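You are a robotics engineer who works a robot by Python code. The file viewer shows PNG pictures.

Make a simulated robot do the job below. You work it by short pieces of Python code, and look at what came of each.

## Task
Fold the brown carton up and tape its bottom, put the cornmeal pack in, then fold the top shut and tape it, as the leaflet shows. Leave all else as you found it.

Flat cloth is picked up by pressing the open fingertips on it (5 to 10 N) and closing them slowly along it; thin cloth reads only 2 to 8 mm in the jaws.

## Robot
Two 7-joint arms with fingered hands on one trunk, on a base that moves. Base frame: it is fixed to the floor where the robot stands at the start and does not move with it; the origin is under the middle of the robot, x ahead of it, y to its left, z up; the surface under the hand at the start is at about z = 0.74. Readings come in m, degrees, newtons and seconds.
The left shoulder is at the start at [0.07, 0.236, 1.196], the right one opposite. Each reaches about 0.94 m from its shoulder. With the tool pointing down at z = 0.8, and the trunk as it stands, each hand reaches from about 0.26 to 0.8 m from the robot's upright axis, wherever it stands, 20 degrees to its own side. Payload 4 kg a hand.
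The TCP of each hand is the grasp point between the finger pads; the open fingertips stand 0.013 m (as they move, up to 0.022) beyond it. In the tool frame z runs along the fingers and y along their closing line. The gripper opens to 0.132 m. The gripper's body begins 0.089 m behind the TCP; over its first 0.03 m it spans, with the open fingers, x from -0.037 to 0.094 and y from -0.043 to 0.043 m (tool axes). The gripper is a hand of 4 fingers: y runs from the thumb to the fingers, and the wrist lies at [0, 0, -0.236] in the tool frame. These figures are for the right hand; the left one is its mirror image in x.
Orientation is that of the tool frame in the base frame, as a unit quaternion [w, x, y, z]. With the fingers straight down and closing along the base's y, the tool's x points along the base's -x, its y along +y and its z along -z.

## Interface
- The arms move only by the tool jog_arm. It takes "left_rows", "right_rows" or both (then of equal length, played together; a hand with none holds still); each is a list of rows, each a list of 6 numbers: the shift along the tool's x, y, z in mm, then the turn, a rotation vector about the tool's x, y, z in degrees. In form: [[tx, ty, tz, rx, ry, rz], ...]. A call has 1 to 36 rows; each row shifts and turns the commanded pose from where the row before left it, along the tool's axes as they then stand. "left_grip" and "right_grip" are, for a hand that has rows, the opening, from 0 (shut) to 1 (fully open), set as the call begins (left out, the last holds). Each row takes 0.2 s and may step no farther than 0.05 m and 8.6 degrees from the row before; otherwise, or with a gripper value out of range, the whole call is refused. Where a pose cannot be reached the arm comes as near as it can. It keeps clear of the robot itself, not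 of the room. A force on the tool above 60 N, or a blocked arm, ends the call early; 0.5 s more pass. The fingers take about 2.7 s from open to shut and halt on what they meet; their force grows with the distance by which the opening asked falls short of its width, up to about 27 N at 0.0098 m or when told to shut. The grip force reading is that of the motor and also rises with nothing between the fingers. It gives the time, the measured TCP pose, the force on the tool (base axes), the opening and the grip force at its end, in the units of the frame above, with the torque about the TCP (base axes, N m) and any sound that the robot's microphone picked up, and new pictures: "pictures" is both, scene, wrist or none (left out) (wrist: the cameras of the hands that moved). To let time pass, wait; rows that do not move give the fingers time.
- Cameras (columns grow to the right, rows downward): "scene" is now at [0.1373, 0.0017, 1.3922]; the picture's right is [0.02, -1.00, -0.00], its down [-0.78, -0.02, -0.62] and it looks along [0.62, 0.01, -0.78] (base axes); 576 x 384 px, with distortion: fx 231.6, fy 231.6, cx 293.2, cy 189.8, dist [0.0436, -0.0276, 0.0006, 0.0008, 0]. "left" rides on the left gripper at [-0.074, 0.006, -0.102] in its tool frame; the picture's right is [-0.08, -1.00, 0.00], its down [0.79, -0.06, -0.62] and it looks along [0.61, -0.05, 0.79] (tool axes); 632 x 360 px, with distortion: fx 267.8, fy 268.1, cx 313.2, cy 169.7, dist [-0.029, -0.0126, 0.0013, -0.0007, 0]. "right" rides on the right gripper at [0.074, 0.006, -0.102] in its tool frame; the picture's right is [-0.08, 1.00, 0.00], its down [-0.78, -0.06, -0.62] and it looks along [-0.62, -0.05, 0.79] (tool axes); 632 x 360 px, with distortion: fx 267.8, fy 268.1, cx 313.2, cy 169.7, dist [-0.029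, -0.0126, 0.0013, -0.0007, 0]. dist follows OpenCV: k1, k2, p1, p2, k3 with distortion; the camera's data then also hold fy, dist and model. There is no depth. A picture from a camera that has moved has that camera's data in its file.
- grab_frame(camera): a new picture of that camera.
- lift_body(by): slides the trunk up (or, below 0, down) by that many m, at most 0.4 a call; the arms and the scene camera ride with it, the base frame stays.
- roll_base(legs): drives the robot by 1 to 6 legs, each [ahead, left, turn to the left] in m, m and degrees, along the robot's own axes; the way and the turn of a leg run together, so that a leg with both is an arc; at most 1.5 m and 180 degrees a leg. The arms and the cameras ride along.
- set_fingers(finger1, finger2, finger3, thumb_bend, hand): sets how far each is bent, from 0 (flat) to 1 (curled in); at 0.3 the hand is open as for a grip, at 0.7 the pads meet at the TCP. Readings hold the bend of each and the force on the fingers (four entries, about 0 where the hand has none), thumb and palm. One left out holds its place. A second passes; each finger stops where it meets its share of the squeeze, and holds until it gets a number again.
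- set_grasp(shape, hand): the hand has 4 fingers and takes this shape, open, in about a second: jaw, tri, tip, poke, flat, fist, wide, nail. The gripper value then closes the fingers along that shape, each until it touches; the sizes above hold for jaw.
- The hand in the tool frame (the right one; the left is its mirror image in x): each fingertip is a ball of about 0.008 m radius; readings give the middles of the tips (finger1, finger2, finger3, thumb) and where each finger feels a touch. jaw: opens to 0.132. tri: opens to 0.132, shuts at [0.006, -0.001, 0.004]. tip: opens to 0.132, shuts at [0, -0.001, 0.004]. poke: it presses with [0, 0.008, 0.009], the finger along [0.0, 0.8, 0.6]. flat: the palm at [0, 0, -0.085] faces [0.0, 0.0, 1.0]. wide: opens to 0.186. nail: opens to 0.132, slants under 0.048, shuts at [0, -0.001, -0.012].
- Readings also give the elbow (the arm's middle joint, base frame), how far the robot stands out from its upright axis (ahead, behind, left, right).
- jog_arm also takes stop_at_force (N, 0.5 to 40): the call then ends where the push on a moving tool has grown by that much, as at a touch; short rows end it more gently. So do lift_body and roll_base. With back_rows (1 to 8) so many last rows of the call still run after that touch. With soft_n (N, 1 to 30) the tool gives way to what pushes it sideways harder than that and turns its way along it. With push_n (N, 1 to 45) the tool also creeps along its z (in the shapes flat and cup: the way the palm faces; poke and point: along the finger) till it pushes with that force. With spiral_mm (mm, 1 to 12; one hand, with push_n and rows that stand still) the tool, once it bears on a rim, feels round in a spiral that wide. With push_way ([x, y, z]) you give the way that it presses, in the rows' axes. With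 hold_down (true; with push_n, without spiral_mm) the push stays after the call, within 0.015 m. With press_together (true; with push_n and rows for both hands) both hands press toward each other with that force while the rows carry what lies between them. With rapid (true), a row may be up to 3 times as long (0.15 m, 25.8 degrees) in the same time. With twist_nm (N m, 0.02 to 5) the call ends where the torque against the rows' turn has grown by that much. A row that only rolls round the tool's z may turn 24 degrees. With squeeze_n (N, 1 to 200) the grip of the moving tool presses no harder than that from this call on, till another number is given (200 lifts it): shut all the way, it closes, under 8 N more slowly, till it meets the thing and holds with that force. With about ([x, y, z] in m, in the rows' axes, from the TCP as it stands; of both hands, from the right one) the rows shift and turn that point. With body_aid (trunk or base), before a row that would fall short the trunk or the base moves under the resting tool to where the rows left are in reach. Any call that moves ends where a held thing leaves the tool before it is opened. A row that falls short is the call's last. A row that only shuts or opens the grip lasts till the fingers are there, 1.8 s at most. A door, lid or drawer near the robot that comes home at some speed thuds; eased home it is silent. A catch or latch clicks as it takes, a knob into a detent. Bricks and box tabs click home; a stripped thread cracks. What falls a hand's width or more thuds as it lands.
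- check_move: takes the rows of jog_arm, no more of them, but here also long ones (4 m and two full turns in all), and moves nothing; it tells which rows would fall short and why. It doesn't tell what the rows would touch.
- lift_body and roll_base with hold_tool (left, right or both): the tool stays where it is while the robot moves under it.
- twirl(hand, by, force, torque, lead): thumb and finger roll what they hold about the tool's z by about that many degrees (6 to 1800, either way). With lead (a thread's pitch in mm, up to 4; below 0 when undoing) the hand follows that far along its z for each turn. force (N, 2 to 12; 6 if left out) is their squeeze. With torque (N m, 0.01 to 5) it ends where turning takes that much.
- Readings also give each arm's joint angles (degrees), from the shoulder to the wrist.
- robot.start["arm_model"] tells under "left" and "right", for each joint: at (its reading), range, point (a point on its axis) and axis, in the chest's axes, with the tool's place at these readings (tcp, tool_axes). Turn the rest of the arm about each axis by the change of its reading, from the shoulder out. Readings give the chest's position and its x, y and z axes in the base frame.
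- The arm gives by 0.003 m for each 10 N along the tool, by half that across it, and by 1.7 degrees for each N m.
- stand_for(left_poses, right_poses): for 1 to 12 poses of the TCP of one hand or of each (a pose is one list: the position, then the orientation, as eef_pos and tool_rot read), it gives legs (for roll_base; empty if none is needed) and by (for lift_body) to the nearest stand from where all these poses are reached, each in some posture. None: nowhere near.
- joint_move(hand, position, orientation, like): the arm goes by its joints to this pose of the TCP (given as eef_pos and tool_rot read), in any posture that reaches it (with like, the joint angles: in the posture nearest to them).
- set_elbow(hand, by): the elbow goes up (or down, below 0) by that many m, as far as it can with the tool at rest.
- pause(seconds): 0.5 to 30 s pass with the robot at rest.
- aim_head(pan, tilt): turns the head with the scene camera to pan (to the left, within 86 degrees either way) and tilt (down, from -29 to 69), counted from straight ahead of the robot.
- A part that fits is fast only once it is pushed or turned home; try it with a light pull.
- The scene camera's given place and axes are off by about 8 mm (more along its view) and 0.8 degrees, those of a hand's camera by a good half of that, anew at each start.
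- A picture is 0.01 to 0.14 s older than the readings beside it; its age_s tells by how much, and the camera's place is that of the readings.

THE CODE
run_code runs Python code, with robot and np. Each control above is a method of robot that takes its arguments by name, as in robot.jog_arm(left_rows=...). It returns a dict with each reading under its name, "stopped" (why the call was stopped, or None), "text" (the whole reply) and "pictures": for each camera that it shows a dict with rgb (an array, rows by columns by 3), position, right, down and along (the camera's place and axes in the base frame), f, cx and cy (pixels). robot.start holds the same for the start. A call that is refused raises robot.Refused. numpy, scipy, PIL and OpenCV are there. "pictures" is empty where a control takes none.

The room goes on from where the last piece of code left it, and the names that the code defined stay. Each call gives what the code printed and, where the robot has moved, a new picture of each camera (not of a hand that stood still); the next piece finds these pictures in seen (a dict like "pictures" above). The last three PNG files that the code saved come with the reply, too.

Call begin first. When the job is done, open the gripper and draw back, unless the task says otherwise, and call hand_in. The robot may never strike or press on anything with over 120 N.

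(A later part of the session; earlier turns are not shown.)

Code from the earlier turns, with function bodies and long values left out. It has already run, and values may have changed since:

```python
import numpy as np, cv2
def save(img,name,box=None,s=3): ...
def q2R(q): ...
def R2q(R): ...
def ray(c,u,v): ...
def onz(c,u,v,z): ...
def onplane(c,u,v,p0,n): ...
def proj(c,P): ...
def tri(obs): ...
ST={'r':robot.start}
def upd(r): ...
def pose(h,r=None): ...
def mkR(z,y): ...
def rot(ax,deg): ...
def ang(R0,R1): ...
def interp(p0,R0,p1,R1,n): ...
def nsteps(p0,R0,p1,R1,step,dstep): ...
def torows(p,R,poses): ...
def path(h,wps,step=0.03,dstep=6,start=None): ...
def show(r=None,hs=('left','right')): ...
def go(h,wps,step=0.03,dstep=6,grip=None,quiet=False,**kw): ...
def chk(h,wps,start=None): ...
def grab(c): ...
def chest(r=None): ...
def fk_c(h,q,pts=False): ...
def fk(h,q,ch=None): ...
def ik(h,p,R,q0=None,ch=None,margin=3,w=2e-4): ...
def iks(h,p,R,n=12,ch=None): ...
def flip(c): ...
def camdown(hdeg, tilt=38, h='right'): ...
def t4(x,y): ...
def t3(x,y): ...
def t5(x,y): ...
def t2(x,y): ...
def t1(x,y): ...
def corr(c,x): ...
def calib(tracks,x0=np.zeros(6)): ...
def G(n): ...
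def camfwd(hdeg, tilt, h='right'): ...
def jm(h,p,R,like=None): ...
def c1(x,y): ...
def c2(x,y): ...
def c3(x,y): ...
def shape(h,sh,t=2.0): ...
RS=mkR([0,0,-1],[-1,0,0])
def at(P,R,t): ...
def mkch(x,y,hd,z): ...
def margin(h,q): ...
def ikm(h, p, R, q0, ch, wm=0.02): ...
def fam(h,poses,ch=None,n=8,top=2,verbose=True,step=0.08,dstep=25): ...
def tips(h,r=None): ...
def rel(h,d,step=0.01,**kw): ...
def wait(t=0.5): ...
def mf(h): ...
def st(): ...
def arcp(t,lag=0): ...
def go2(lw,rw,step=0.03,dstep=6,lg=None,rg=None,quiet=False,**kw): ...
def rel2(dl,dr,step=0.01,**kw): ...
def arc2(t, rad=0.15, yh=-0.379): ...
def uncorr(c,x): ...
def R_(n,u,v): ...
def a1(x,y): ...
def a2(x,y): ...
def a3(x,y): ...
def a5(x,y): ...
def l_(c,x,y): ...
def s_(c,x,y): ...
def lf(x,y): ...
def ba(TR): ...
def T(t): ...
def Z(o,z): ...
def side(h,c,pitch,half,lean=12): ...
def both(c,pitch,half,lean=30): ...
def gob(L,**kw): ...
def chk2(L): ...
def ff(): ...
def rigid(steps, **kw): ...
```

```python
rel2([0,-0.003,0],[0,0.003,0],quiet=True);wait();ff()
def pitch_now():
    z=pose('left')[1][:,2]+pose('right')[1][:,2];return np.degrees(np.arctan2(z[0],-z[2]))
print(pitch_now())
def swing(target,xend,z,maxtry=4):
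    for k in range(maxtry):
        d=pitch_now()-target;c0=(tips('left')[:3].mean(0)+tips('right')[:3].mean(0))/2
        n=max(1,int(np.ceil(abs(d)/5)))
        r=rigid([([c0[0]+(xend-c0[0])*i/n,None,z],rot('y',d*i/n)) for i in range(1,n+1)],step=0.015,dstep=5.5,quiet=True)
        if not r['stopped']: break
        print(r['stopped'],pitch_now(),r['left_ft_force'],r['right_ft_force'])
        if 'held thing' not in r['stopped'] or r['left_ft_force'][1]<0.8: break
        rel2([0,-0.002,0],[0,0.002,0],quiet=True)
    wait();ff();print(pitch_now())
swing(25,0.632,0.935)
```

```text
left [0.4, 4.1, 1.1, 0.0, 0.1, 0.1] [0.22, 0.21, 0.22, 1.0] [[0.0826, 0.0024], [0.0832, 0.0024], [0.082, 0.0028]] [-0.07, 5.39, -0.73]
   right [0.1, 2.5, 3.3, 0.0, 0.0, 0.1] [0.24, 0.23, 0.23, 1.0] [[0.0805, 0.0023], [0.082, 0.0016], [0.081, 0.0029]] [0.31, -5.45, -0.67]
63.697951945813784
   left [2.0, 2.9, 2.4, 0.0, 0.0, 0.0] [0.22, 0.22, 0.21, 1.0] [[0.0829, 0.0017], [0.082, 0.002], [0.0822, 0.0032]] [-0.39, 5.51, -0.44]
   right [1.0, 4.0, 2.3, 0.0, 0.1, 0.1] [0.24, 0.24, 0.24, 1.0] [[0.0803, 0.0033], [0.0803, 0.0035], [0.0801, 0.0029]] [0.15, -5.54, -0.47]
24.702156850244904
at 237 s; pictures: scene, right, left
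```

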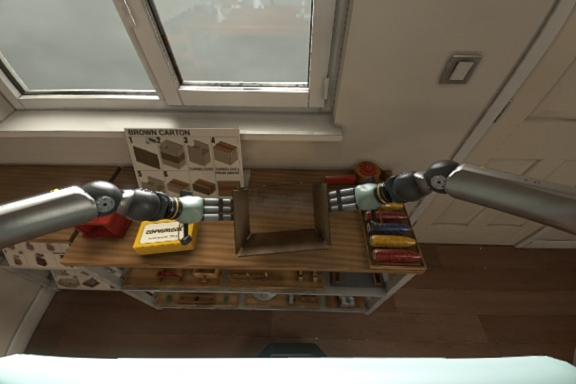

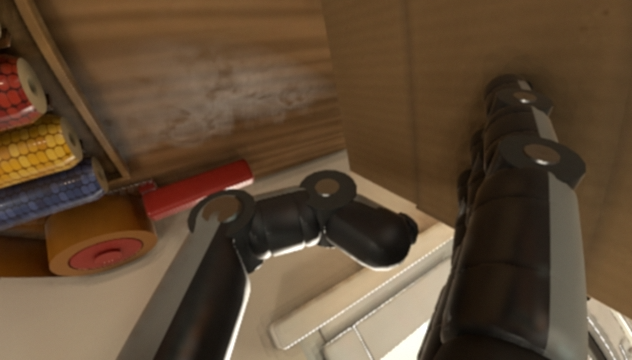

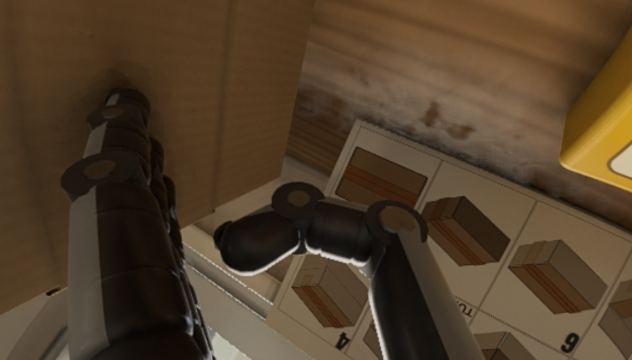

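```python
swing(-18,0.65,0.92)
c=G('right');cl=G('left');s=G('scene')
save(c['rgb'],'a.png',None,2);save(s['rgb'],'b.png',(170,100,410,320),5)
```

```text
stopped in row 9 (right hand): the held thing left the tool; the commanded pose is now the measured one -8.373024643078622 [0.6, 7.3, 0.4] [-0.4, -7.7, 0.0]
   left [3.7, 0.1, 4.3, 0.0, 0.0, 0.0] [0.15, 0.2, 0.13, 1.0] [[0.0911, -0.0038], [0.0842, 0.0013], [0.0908, -0.0037]] [0.27, 9.56, -0.63]
   right [2.9, 1.6, 3.8, 0.0, 0.0, 0.1] [0.24, 0.24, 0.23, 1.0] [[0.0803, 0.0043], [0.0803, 0.0034], [0.0802, 0.0046]] [-0.13, -9.64, -0.56]
-17.887878529219368
at 242 s; pictures: scene, right, left, a.png, b.png
```

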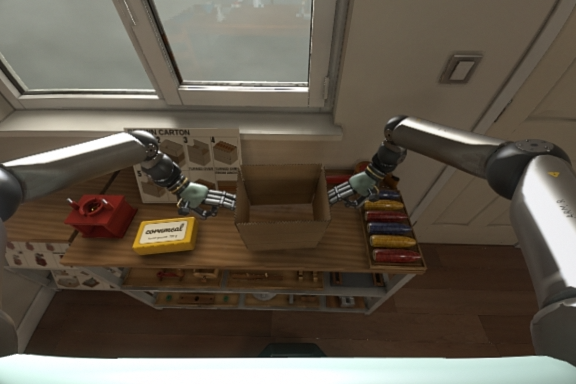

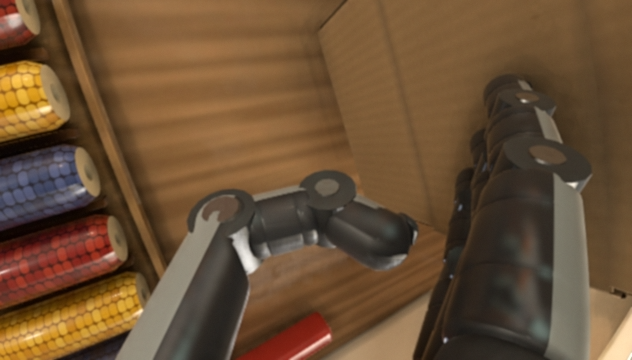

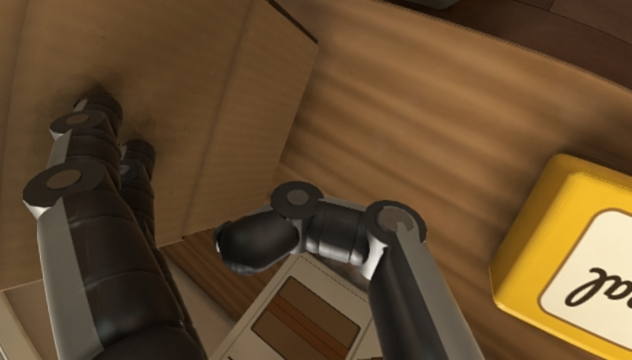

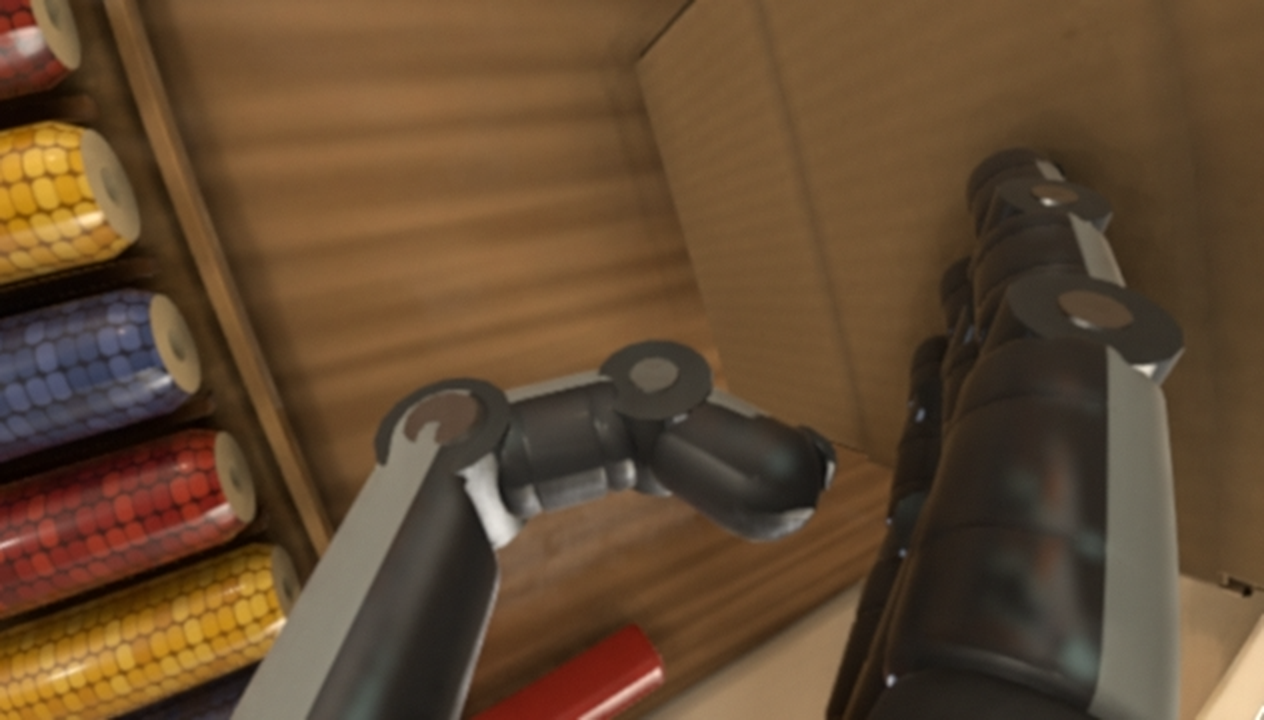

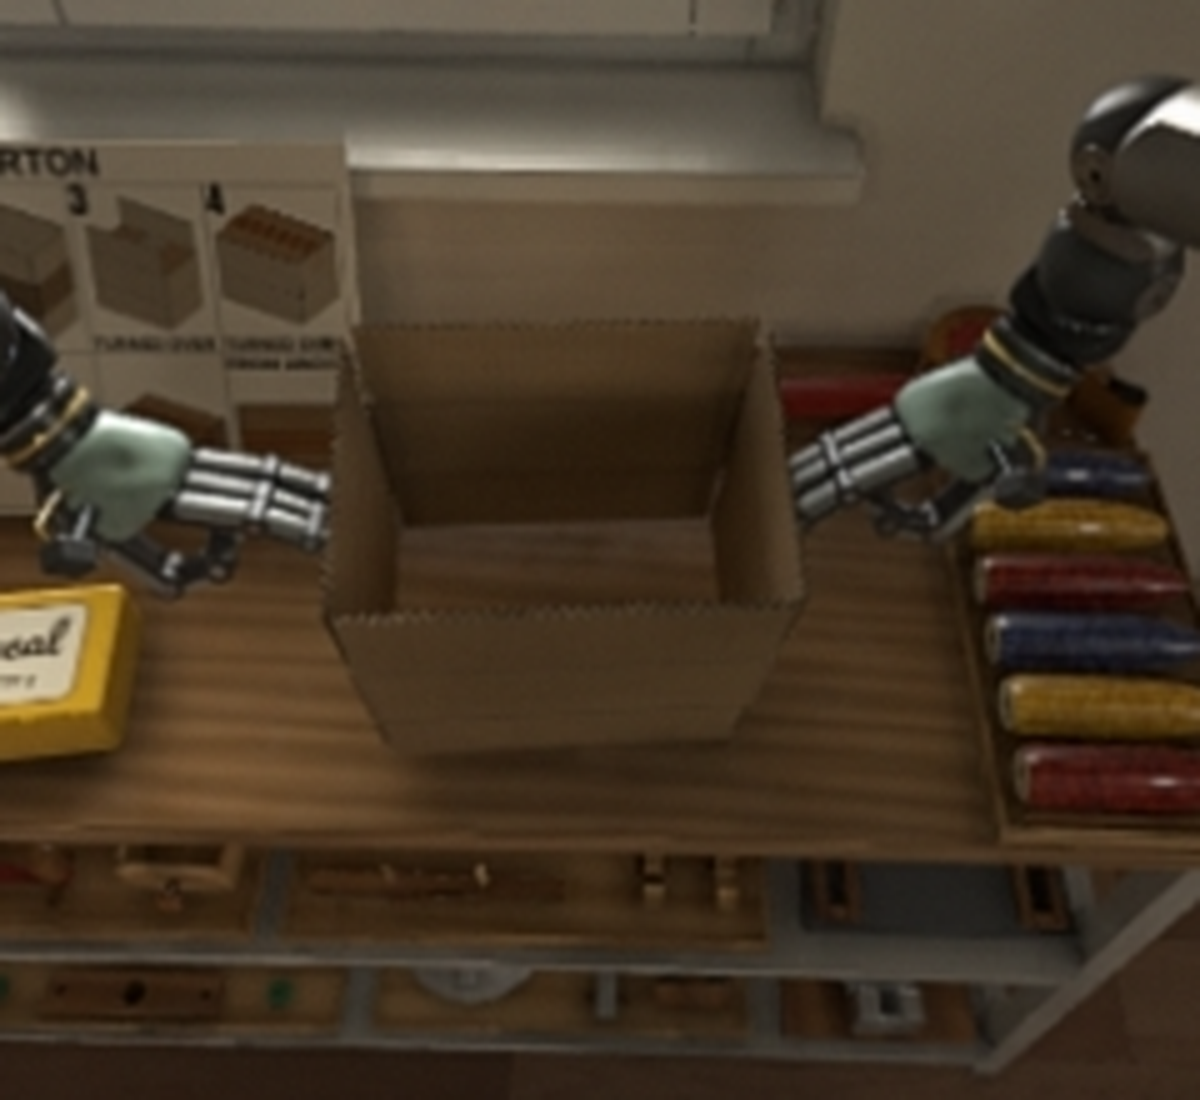

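```python
yr=tips('right')[:3,1].mean()+0.009;yl=tips('left')[:3,1].mean()-0.009;print(yr,yl)
for u,v in [(637,65),(727,390),(865,455),(1225,578),(757,0)]: print(onplane(c,u/2,v/2,[0,yr,0],[0,1,0]))
for u,v in [(318,43),(185,237),(0,290)]: print(onplane(cl,u,v,[0,yl,0],[0,1,0]))
print(tri([(s,170+733/5,100+736/5),(c,637/2,65/2)]),tri([(s,170+398/5,100+753/5),(cl,318,43)]))
```

```text
-0.3890419287687711 -0.1420109768064258
[ 0.5818 -0.389   0.7764]
[ 0.7284 -0.389   0.7933]
[ 0.7255 -0.389   0.8733]
[ 0.71   -0.389   0.9665]
[ 0.579  -0.389   0.8515]
[ 0.5789 -0.142   0.7597]
[ 0.7266 -0.142   0.8824]
[ 0.7053 -0.142   0.9759]
(array([ 0.5775, -0.3774,  0.7523]), [0.0028, 0.0028]) (array([ 0.5785, -0.1422,  0.7588]), [0.0004, 0.0004])
at 242 s; pictures: none, as the robot has not moved
```

```python
print(ST['r']['left_joint angles'],ST['r']['right_joint angles'])
swing(-27,0.655,0.915);print(ST['r']['left_joint angles'],ST['r']['right_joint angles'])
rel2([0,0,-0.018],[0,0,-0.018],step=0.006,quiet=True);wait();ff()
rel2([0,0,-0.03],[0,0,-0.03],step=0.002,stop_at_force=2);wait();ff();print(tips('left')[1],tips('right')[1])
```

```text
[80.7, 45.1, -105.9, 72.7, -61.6, 35.7, 40.1] [81.0, 29.0, -106.7, 56.3, -69.5, 39.9, 30.0]
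   left [5.9, 0.1, 3.3, 0.1, 0.1, 0.0] [0.15, 0.2, 0.13, 1.0] [[0.0911, -0.0038], [0.0842, 0.0013], [0.0922, -0.0041]] [-0.09, 9.3, -0.22]
   right [3.0, 4.1, 2.2, 0.1, 0.0, 0.1] [0.25, 0.25, 0.24, 1.0] [[0.0781, 0.0051], [0.0794, 0.0022], [0.0789, 0.005]] [-0.1, -8.88, -1.35]
-26.916597254275523
[81.3, 35.9, -112.1, 58.2, -68.6, 47.8, 35.6] [82.7, 14.7, -128.9, 37.5, -69.6, 65.1, 27.5]
   left [6.3, 0.0, 3.5, 0.0, 0.1, 0.0] [0.15, 0.2, 0.14, 1.0] [[0.0886, -0.0028], [0.0842, 0.0013], [0.0908, -0.0029]] [-0.28, 10.21, -0.42]
   right [2.2, 6.7, 0.9, 0.2, 0.1, 0.1] [0.24, 0.23, 0.23, 1.0] [[0.0793, 0.0024], [0.0814, 0.0032], [0.08, 0.0039]] [-0.43, -10.45, -0.78]
STOPPED: stopped in row 3 (left hand): the force on the tool changed by as much as was asked; the commanded pose now lies on the row's line, as far along as the tool got
L [ 0.6352 -0.0576  0.8588] z [-0.38 -0.53 -0.76] y [ 0.25 -0.85  0.47] F [0.7, 3.1, -0.7] w 0.0661 gf 1.1 ff [1.6, 0.0, 1.4, 0.0, 0.0, 0.1]
R [ 0.6366 -0.4695  0.8565] z [-0.39  0.52 -0.76] y [0.25 0.86 0.45] F [0.7, -2.1, -1.0] w 0.0637 gf 1.4 ff [0.3, 2.7, 0.0, 0.0, 0.0, 0.1]
   left [0.8, 0.0, 0.6, 0.0, 0.0, 0.0] [0.19, 0.2, 0.18, 1.0] [[0.0862, -0.0021], [0.0842, 0.0013], [0.087, -0.001]] [0.22, 2.2, -0.45]
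   right [0.7, 0.7, 0.0, 0.0, 0.0, 0.0] [0.2, 0.2, 0.21, 1.0] [[0.0839, 0.001], [0.0861, -0.0003], [0.0812, 0.0026]] [-0.04, -2.19, -0.2]
[ 0.656  -0.1302  0.8965] [ 0.6579 -0.396   0.8973]
at 246 s; pictures: scene, right, left
```

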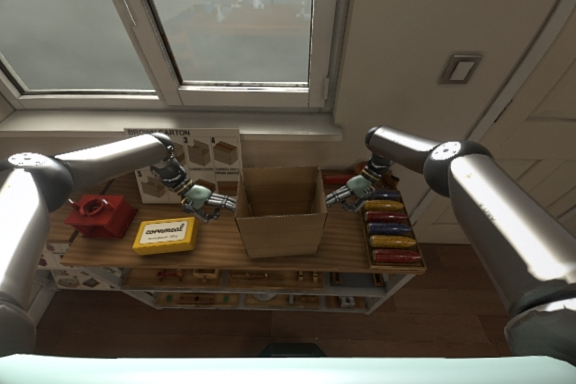

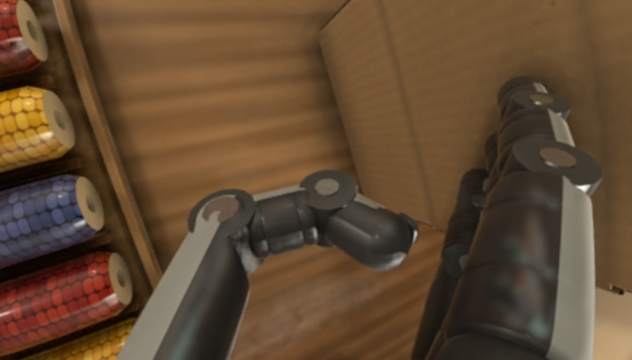

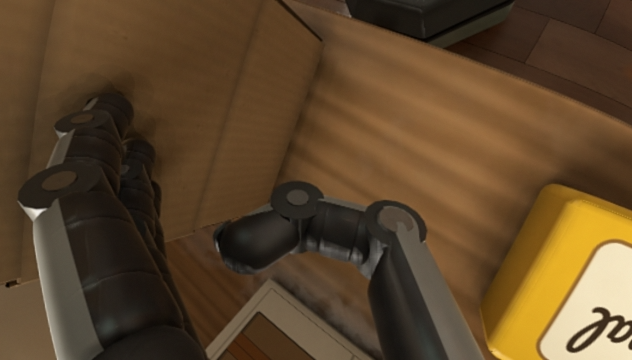

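```python
rel2([0,0,-0.003],[0,0,-0.003],step=0.0015,quiet=True);wait();ff()
if mf('left')[2]+mf('right')[2]<0: rel2([0,0,-0.003],[0,0,-0.003],step=0.0015,quiet=True);wait();ff()
rel2([0,0.006,0],[0,-0.006,0],step=0.0015,quiet=True)
rel2([0,0.04,0.02],[0,-0.04,0.02],step=0.01,quiet=True)
gob([both([0.64,-0.262,1.0],5,0.19)])
c=G('right');cl=G('left');s=G('scene')
save(c['rgb'],'a.png',None,2);save(cl['rgb'],'c.png',None,2);save(s['rgb'],'b.png',(170,100,410,320),5)
```

```text
left [0.0, 0.1, 0.1, 0.0, 0.1, 0.0] [0.23, 0.21, 0.2, 1.0] [[0.0813, 0.0002], [0.0842, 0.0013], [0.0844, 0.0005]] [0.07, -0.23, -0.12]
   right [0.0, 0.0, 0.0, 0.0, 0.0, 0.0] [0.22, 0.2, 0.21, 1.0] [[0.0809, 0.0032], [0.0839, 0.001], [0.0812, 0.0026]] [0.07, -0.26, -0.44]
   left [0.0, 1.9, 0.7, 0.0, 0.0, 0.1] [0.23, 0.22, 0.21, 1.0] [[0.0813, 0.0002], [0.0823, 0.0037], [0.0844, 0.0005]] [0.28, 1.94, 0.67]
   right [0.1, 2.3, 0.1, 0.1, 0.1, 0.0] [0.22, 0.18, 0.21, 1.0] [[0.0809, 0.0032], [0.0862, -0.0001], [0.0812, 0.0026]] [0.18, -1.39, -0.55]
L [0.6455 0.003  0.9575] z [ 0.08 -0.5  -0.86] y [-0.04 -0.87  0.5 ] F [-0.5, -1.3, -0.2] w 0.0617 gf 0.1 ff [0.0, 0.0, 0.0, 0.0, 0.0, 0.0]
R [ 0.6439 -0.5261  0.9574] z [ 0.07  0.5  -0.86] y [-0.03  0.87  0.5 ] F [-0.2, -0.1, -0.4] w 0.0631 gf 0.1 ff [0.0, 0.0, 0.0, 0.0, 0.0, 0.1]
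at 254 s; pictures: scene, right, left, a.png, c.png, b.png
```

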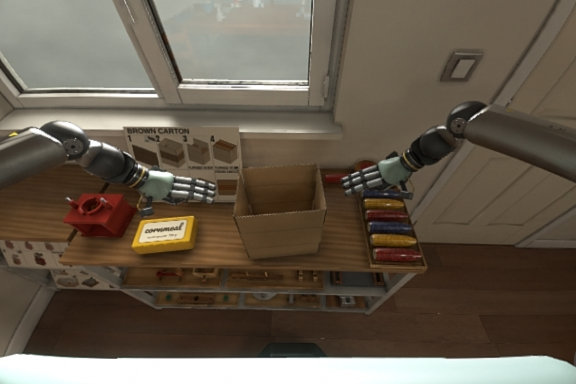

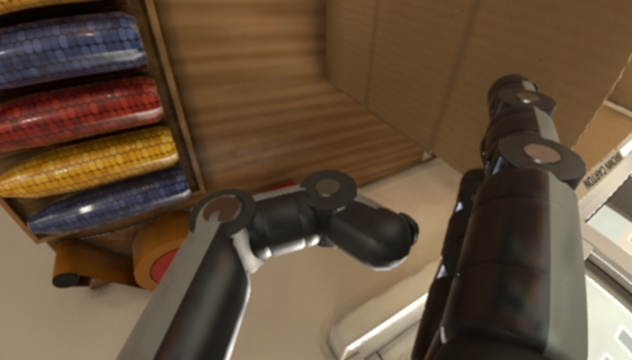

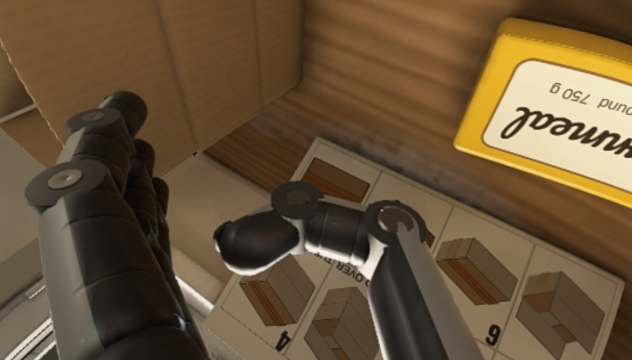

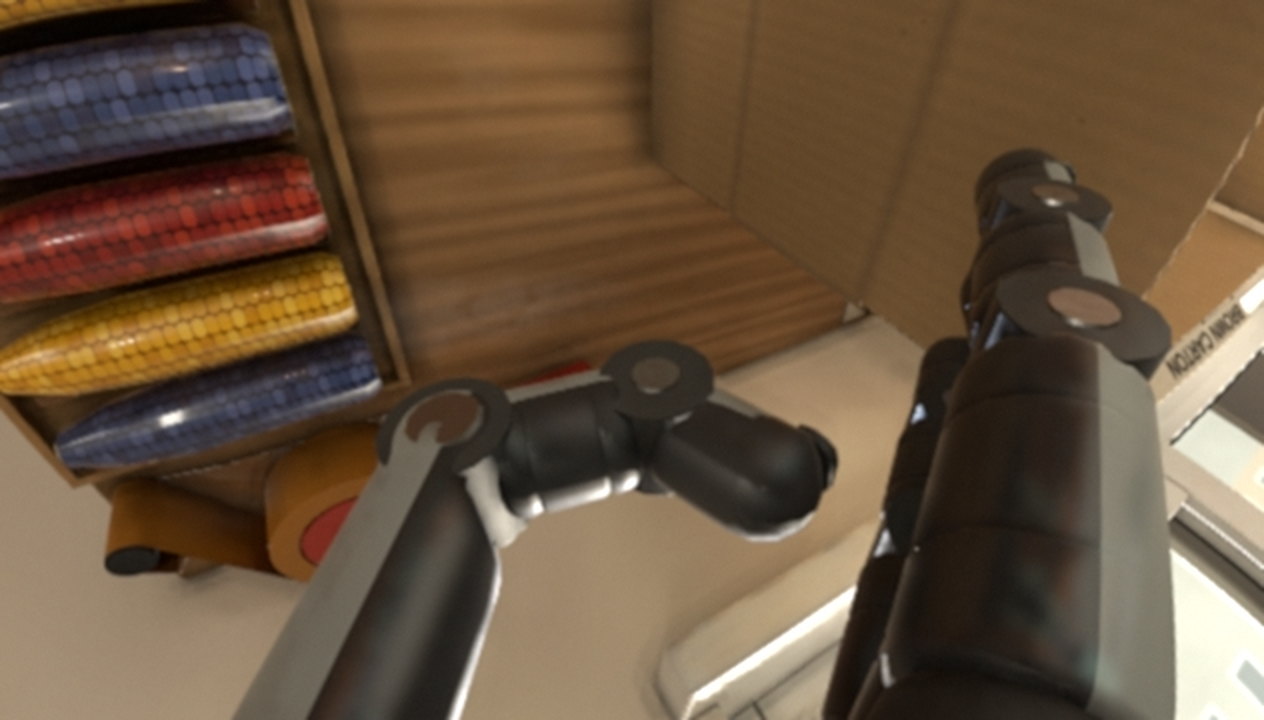

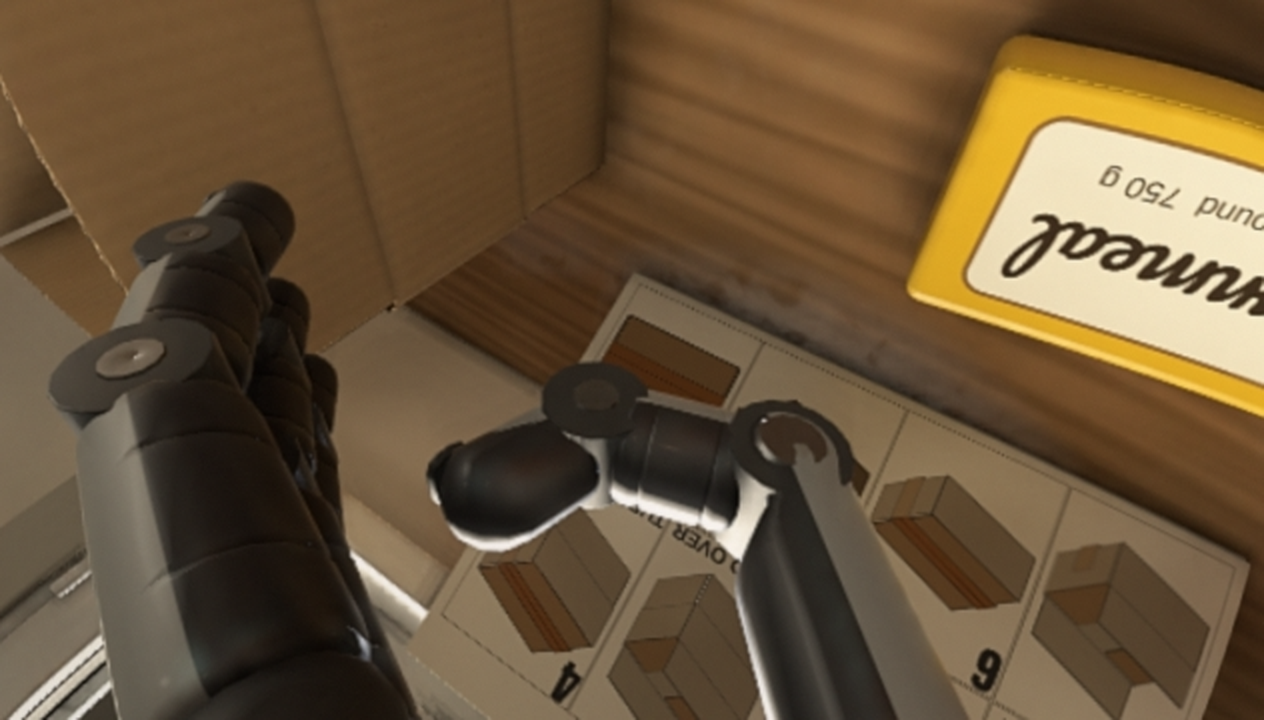

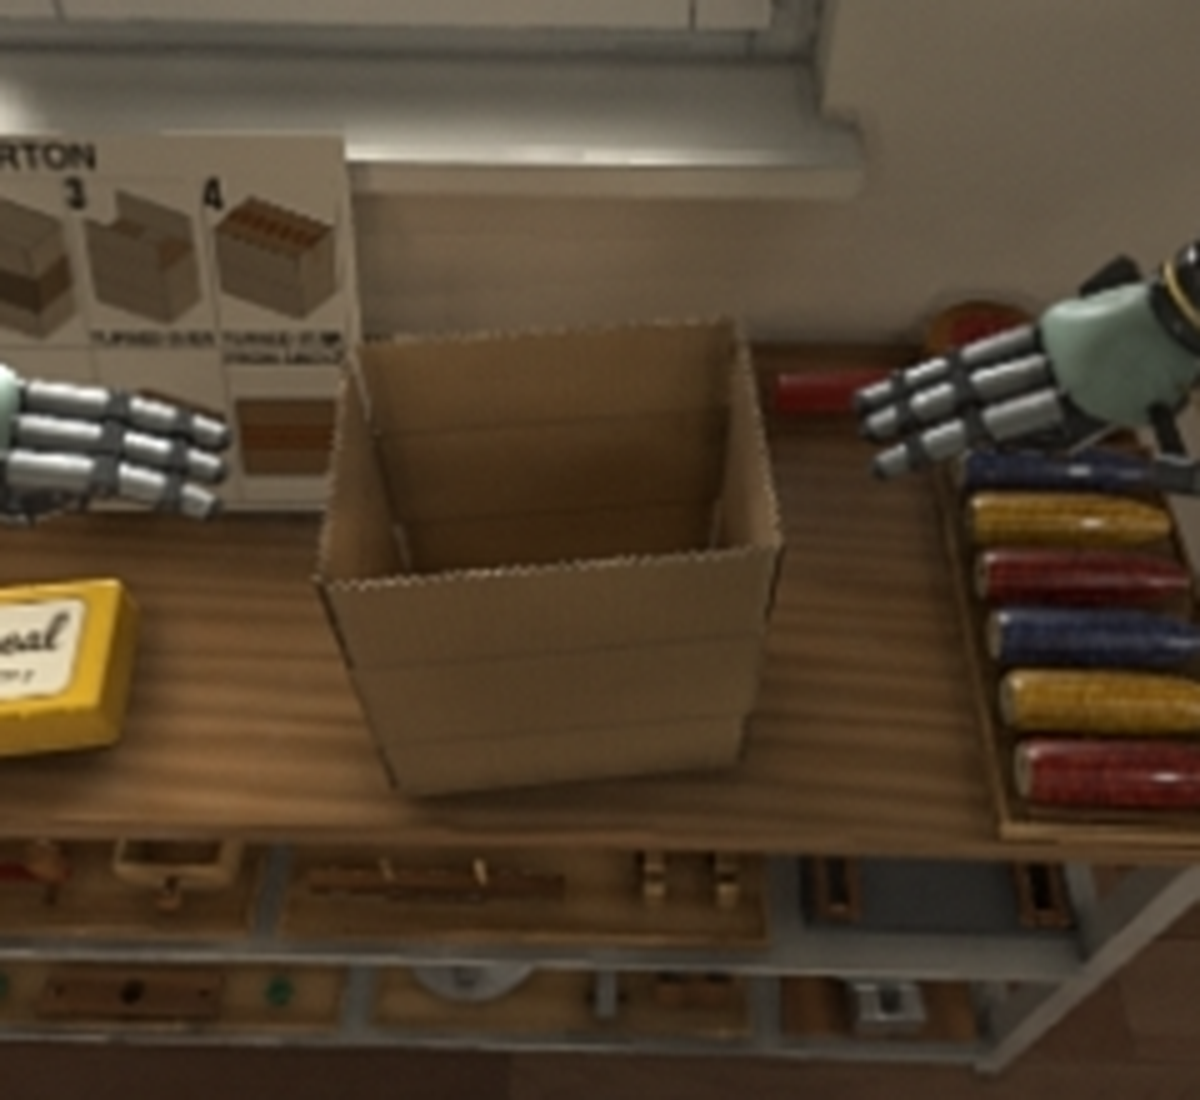

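```python
def sp(x,y,z,cam=None): return onz(cam or s,170+x/5,100+y/5,z)
for n,(x,y) in dict(nl=(331,589),nr=(775,545),fr=(733,318),fl=(359,344),sl_n=(318,578),sl_f=(349,353),sr_n=(782,540),sr_f=(742,328)).items(): print(n,sp(x,y,1.012))
print('bot',sp(398,795,0.741),sp(738,764,0.741),onz(c,649/2,160/2,0.741),onz(cl,603/2,166/2,0.741))
```

```text
nl [ 0.5469 -0.1457  1.012 ]
nr [ 0.5559 -0.3776  1.012 ]
fr [ 0.7278 -0.3802  1.012 ]
fl [ 0.7232 -0.1493  1.012 ]
sl_n [ 0.5542 -0.1385  1.012 ]
sl_f [ 0.716  -0.1437  1.012 ]
sr_n [ 0.5588 -0.3818  1.012 ]
sr_f [ 0.7186 -0.3845  1.012 ]
bot [ 0.5522 -0.1414  0.741 ] [ 0.5557 -0.3802  0.741 ] [ 0.7268 -0.3882  0.741 ] [ 0.7258 -0.1466  0.741 ]
at 254 s; pictures: none, as the robot has not moved
```

```python
def sflap(phi,xc,yc,zh,rad=0.062,half=0.1215,lean=0,pitch=0):
    f=np.radians(phi);d=half-rad*np.sin(f)+0.009*np.cos(f);z=zh+rad*np.cos(f)+0.009*np.sin(f)
    return both([xc,yc,z],pitch,d,lean)
r=upd(robot.lift_body(by=0.06))
L=[both([0.650,-0.263,0.99],0,0.15,0)]+[sflap(f,0.650,-0.263,0.924) for f in range(0,113,14)]
chk2(L)
gob(L[:1]);print(tips('left'),tips('right'))
gob(L[1:5],step=0.008,stop_at_force=6);wait();ff()
```

```text
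every row is in reach
L [ 0.6508 -0.0273  0.9904] z [ 0.01  0.   -1.  ] y [-0.01 -1.   -0.  ] F [0.1, -0.1, 0.0] w 0.0617 gf 0.1 ff [0.1, 0.0, 0.0, 0.0, 0.0, 0.0]
R [ 0.6514 -0.4984  0.9926] z [ 0.01  0.   -1.  ] y [-0.01  1.   -0.  ] F [1.2, -0.3, 0.1] w 0.0631 gf 0.1 ff [0.0, 0.0, 0.1, 0.1, 0.0, 0.0]
[[ 0.6269 -0.1085  0.9897]
 [ 0.6502 -0.112   0.9899]
 [ 0.6738 -0.1118  0.9897]
 [ 0.6514 -0.0513  1.0349]] [[ 0.6279 -0.4176  0.9891]
 [ 0.6508 -0.4147  0.992 ]
 [ 0.6739 -0.4171  0.9903]
 [ 0.6506 -0.4741  1.0367]]
L [ 0.6507 -0.0917  0.9769] z [-0.   -0.01 -1.  ] y [ 0.   -1.    0.01] F [0.2, 4.0, 1.8] w 0.0618 gf 2.5 ff [0.1, 3.9, 0.3, 0.0, 0.0, 0.0]
R [ 0.65   -0.4337  0.976 ] z [-0.01  0.01 -1.  ] y [0.01 1.   0.01] F [-1.2, -3.9, 2.3] w 0.0631 gf 2.7 ff [0.1, 3.0, 1.3, 0.0, 0.1, 0.1]
   left [0.0, 3.2, 0.0, 0.0, 0.0, 0.0] [0.24, 0.16, 0.21, 1.0] [[0.0809, -0.0005], [0.0887, -0.0015], [0.0835, 0.0012]] [0.22, 3.95, 1.78]
   right [0.1, 4.0, 0.0, 0.0, 0.0, 0.0] [0.23, 0.2, 0.21, 1.0] [[0.0809, 0.0032], [0.0849, 0.0], [0.0812, 0.0026]] [-0.22, -3.37, 1.84]
at 261 s; pictures: scene, right, left
```

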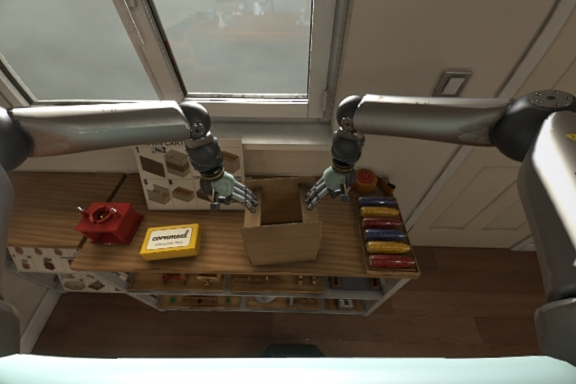

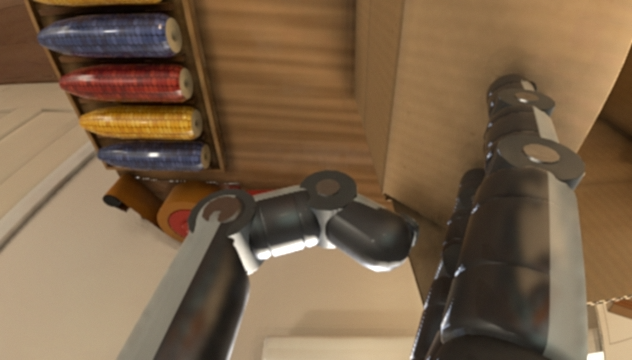

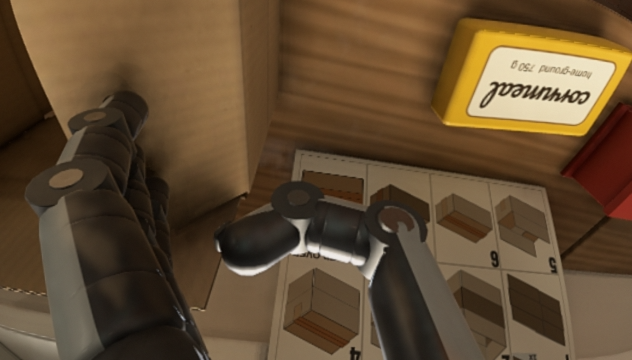

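```python
for k in (5,7):
    gob(L[k:k+2],step=0.008,stop_at_force=8,quiet=True);st()
gob(L[9:],step=0.008,stop_at_force=8,quiet=True);st()
c=G('right');save(c['rgb'],'a.png',None,2)
for k in range(6):
    rel2([0,0,0.009],[0,0,0.009],quiet=True);st()
s=G('scene');save(s['rgb'],'b.png',(170,100,410,320),5)
```

```text
L [ 0.6726 -0.1947  0.9515] [-0.24, 1.76, 2.85] | R [ 0.6728 -0.3338  0.9519] [-0.19, -2.19, 3.11] 
L [ 0.6739 -0.2045  0.925 ] [0.3, 0.09, 3.08] | R [ 0.6731 -0.3272  0.9198] [0.06, 0.24, 3.47] 
L [ 0.6721 -0.2019  0.9095] [1.41, -0.47, 3.29] | R [ 0.6733 -0.3296  0.9082] [-0.24, -0.26, 3.87] 
L [ 0.6695 -0.201   0.9182] [0.04, -0.39, 2.23] | R [ 0.6743 -0.3303  0.9141] [-0.08, 1.83, 2.5] 
L [ 0.6702 -0.2015  0.9252] [-0.04, -0.68, 1.28] | R [ 0.6736 -0.3287  0.9246] [0.07, 0.37, 1.8] 
L [ 0.668  -0.2018  0.934 ] [-0.28, -0.65, 1.59] | R [ 0.6747 -0.3282  0.9303] [-0.03, 0.3, 1.17] 
L [ 0.6695 -0.2001  0.9414] [-0.32, 0.22, 0.88] | R [ 0.6742 -0.3295  0.9393] [-0.52, -0.13, 0.6] 
L [ 0.6687 -0.1995  0.9506] [-0.32, -0.09, -0.18] | R [ 0.6742 -0.3282  0.9478] [-0.03, 0.02, 0.03] 
L [ 0.67   -0.2     0.9583] [0.28, 0.09, 0.3] | R [ 0.673  -0.3298  0.9565] [0.38, -0.21, 0.19]
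at 276 s; pictures: scene, right, left, a.png, b.png
```

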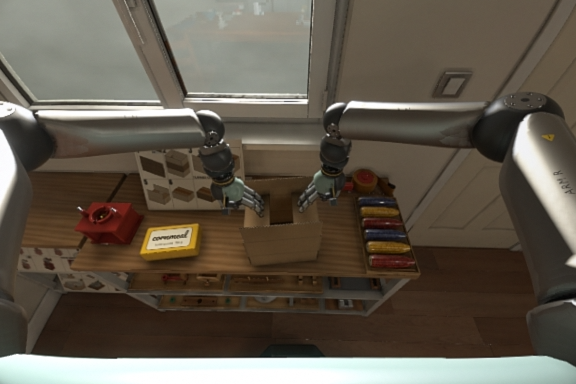

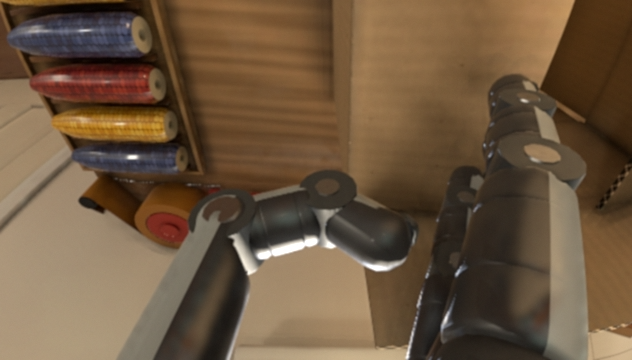

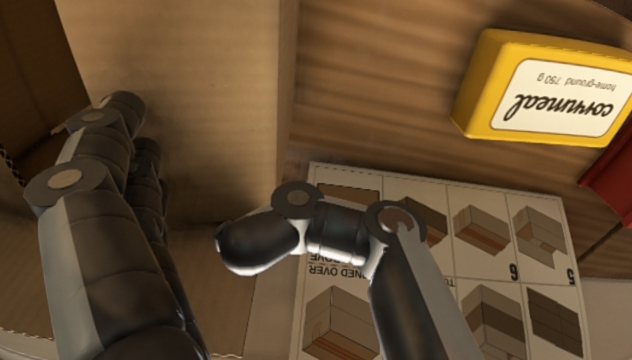

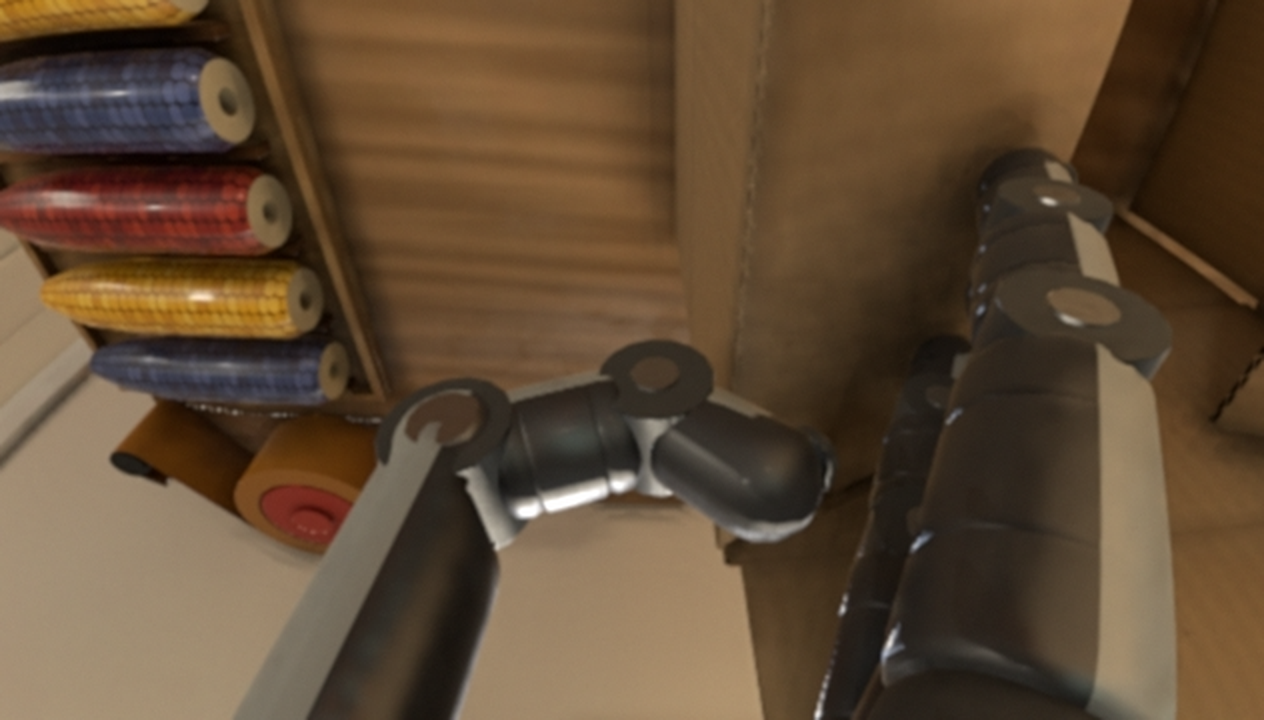

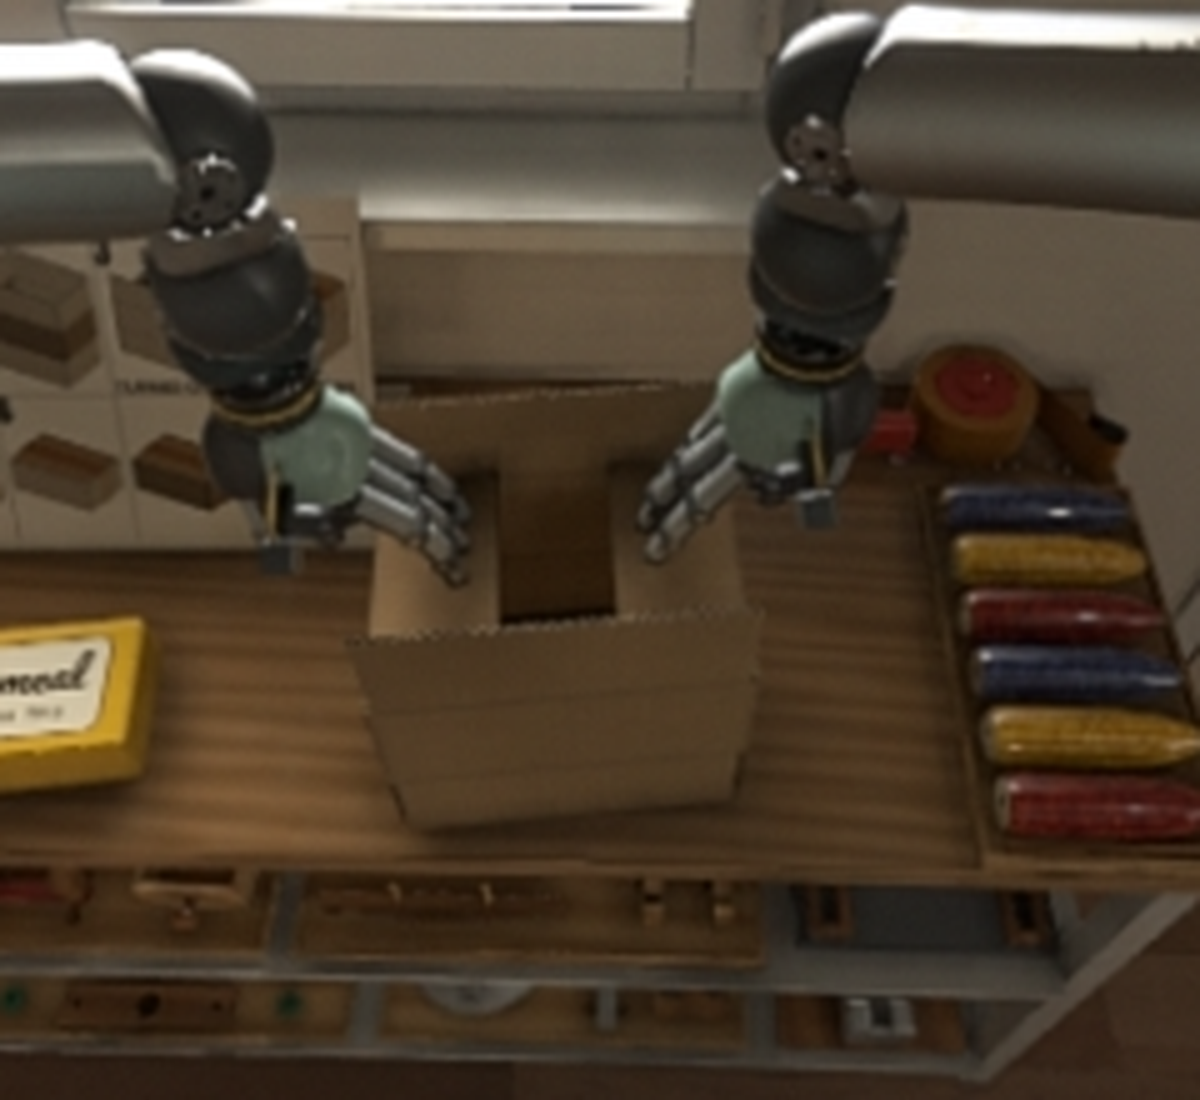

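```python
L=[sflap(f,0.652,-0.264,0.924,lean=-8,rad=0.065) for f in (70,90,105,118,130)]
chk2(L)
gob(L,step=0.008,stop_at_force=10,quiet=True);st()
for k in range(6):
    rel2([0,0,0.009],[0,0,0.009],quiet=True);st()
gob([both([0.65,-0.263,1.04],0,0.08,0),both([0.65,-0.263,1.06],0,0.2,0)])
s=G('scene');save(s['rgb'],'b.png',(170,100,410,320),5)
```

```text
every row is in reach
L [ 0.6758 -0.1985  0.8948] [0.27, -0.91, 3.33] | R [ 0.6774 -0.3327  0.8885] [-0.45, 0.68, 4.3] 
L [ 0.6753 -0.1994  0.9016] [0.25, -1.75, 1.61] | R [ 0.6761 -0.3328  0.8962] [0.64, 2.43, 1.43] 
L [ 0.6747 -0.1987  0.9125] [-0.12, -1.5, 1.14] | R [ 0.6772 -0.3329  0.9071] [0.1, 1.64, 1.44] 
L [ 0.6753 -0.1957  0.9192] [0.16, 0.0, 1.95] | R [ 0.6764 -0.3359  0.9142] [-0.05, 0.1, 1.95] 
L [ 0.6764 -0.195   0.9281] [0.36, -0.27, 0.54] | R [ 0.6754 -0.3355  0.9194] [0.55, 0.05, 0.75] 
L [ 0.6774 -0.1958  0.9367] [-0.24, -0.01, 0.02] | R [ 0.6767 -0.3358  0.9293] [-0.14, -0.14, -0.22] 
L [ 0.6776 -0.1969  0.9456] [-0.41, 0.17, -0.28] | R [ 0.6758 -0.3353  0.9368] [-0.15, 0.01, 0.17] 
L [0.6466 0.0216 1.0586] z [-0.  0. -1.] y [-0. -1.  0.] F [1.4, -0.5, -0.6] w 0.0618 gf 0.0 ff [0.1, 0.0, 0.0, 0.0, 0.0, 0.0]
R [ 0.6518 -0.5478  1.0596] z [ 0.    0.01 -1.  ] y [-0.    1.    0.01] F [-0.1, 0.1, 0.1] w 0.0632 gf 0.0 ff [0.0, 0.1, 0.0, 0.0, 0.0, 0.0]
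at 289 s; pictures: scene, right, left, b.png
```

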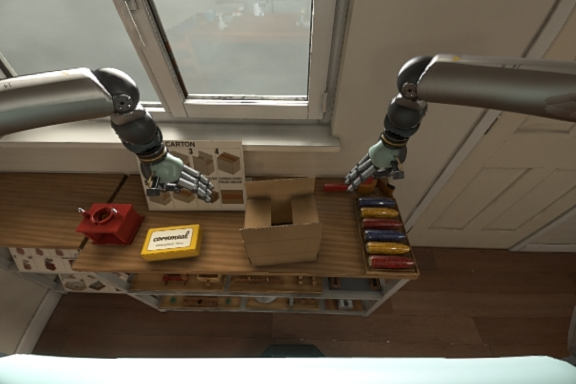

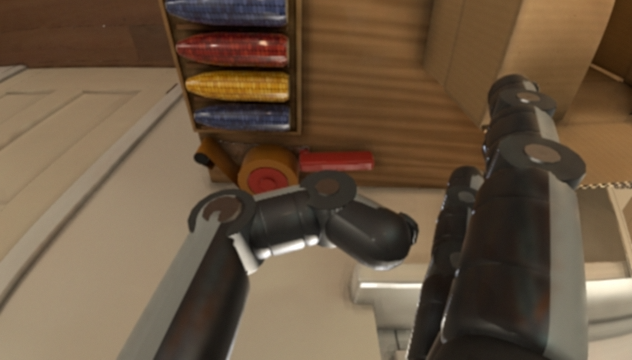

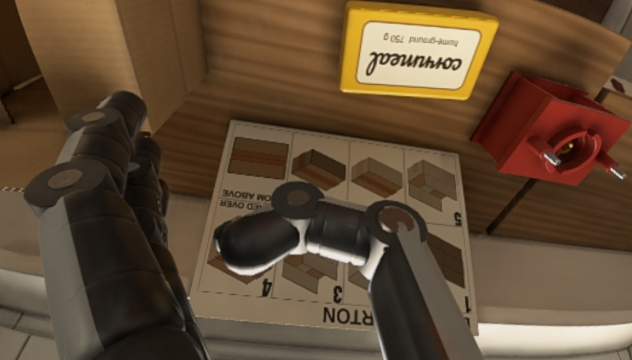

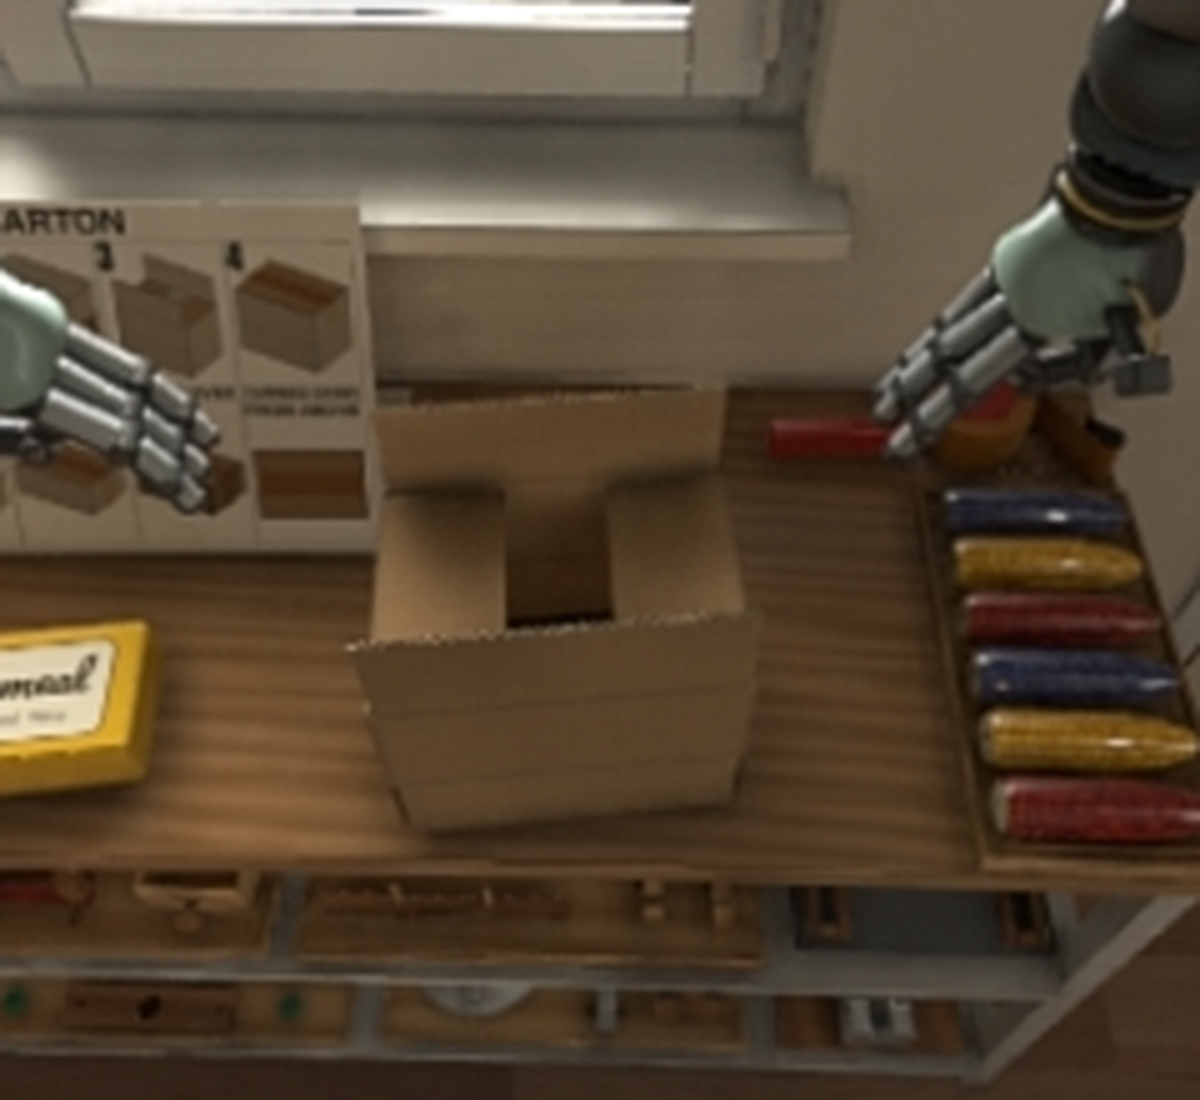

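```python
robot.set_grasp(shape='wide',hand='left');robot.set_grasp(shape='jaw',hand='right')
RH=rot('z',1.5)@RS
chk('left',[([0.637,-0.05,1.08],RH),([0.637,-0.215,1.06],RH),([0.637,-0.215,0.94],RH)])
go('left',[([0.637,-0.05,1.08],RH),([0.637,-0.215,1.05],RH)]);r=wait(1);print(tips('left'),r['left_joint angles'])
cl=G('left');s=G('scene');save(cl['rgb'],'a.png',None,2);save(s['rgb'],'b.png',(170,100,410,320),5)
```

```text
every row is in reach
left fingertips at the last pose, as now bent (base frame): [[0.538, -0.194, 0.952], [0.54, -0.217, 0.951], [0.538, -0.241, 0.953], [0.741, -0.211, 0.957]]
L [ 0.639  -0.2144  1.0492] z [-0.  0. -1.] y [-1.   -0.03 -0.  ] F [-0.3, -0.8, 0.2] w 0.185 gf 0.0 ff [0.0, 0.0, 0.1, 0.1, 0.0, 0.0]
[[ 0.5376 -0.1948  1.062 ]
 [ 0.5382 -0.217   1.0602]
 [ 0.538  -0.2404  1.0622]
 [ 0.7407 -0.211   1.0653]] [109.5, 16.3, -119.3, 94.1, -65.1, 16.6, -7.1]
at 298 s; pictures: scene, right, left, a.png, b.png
```

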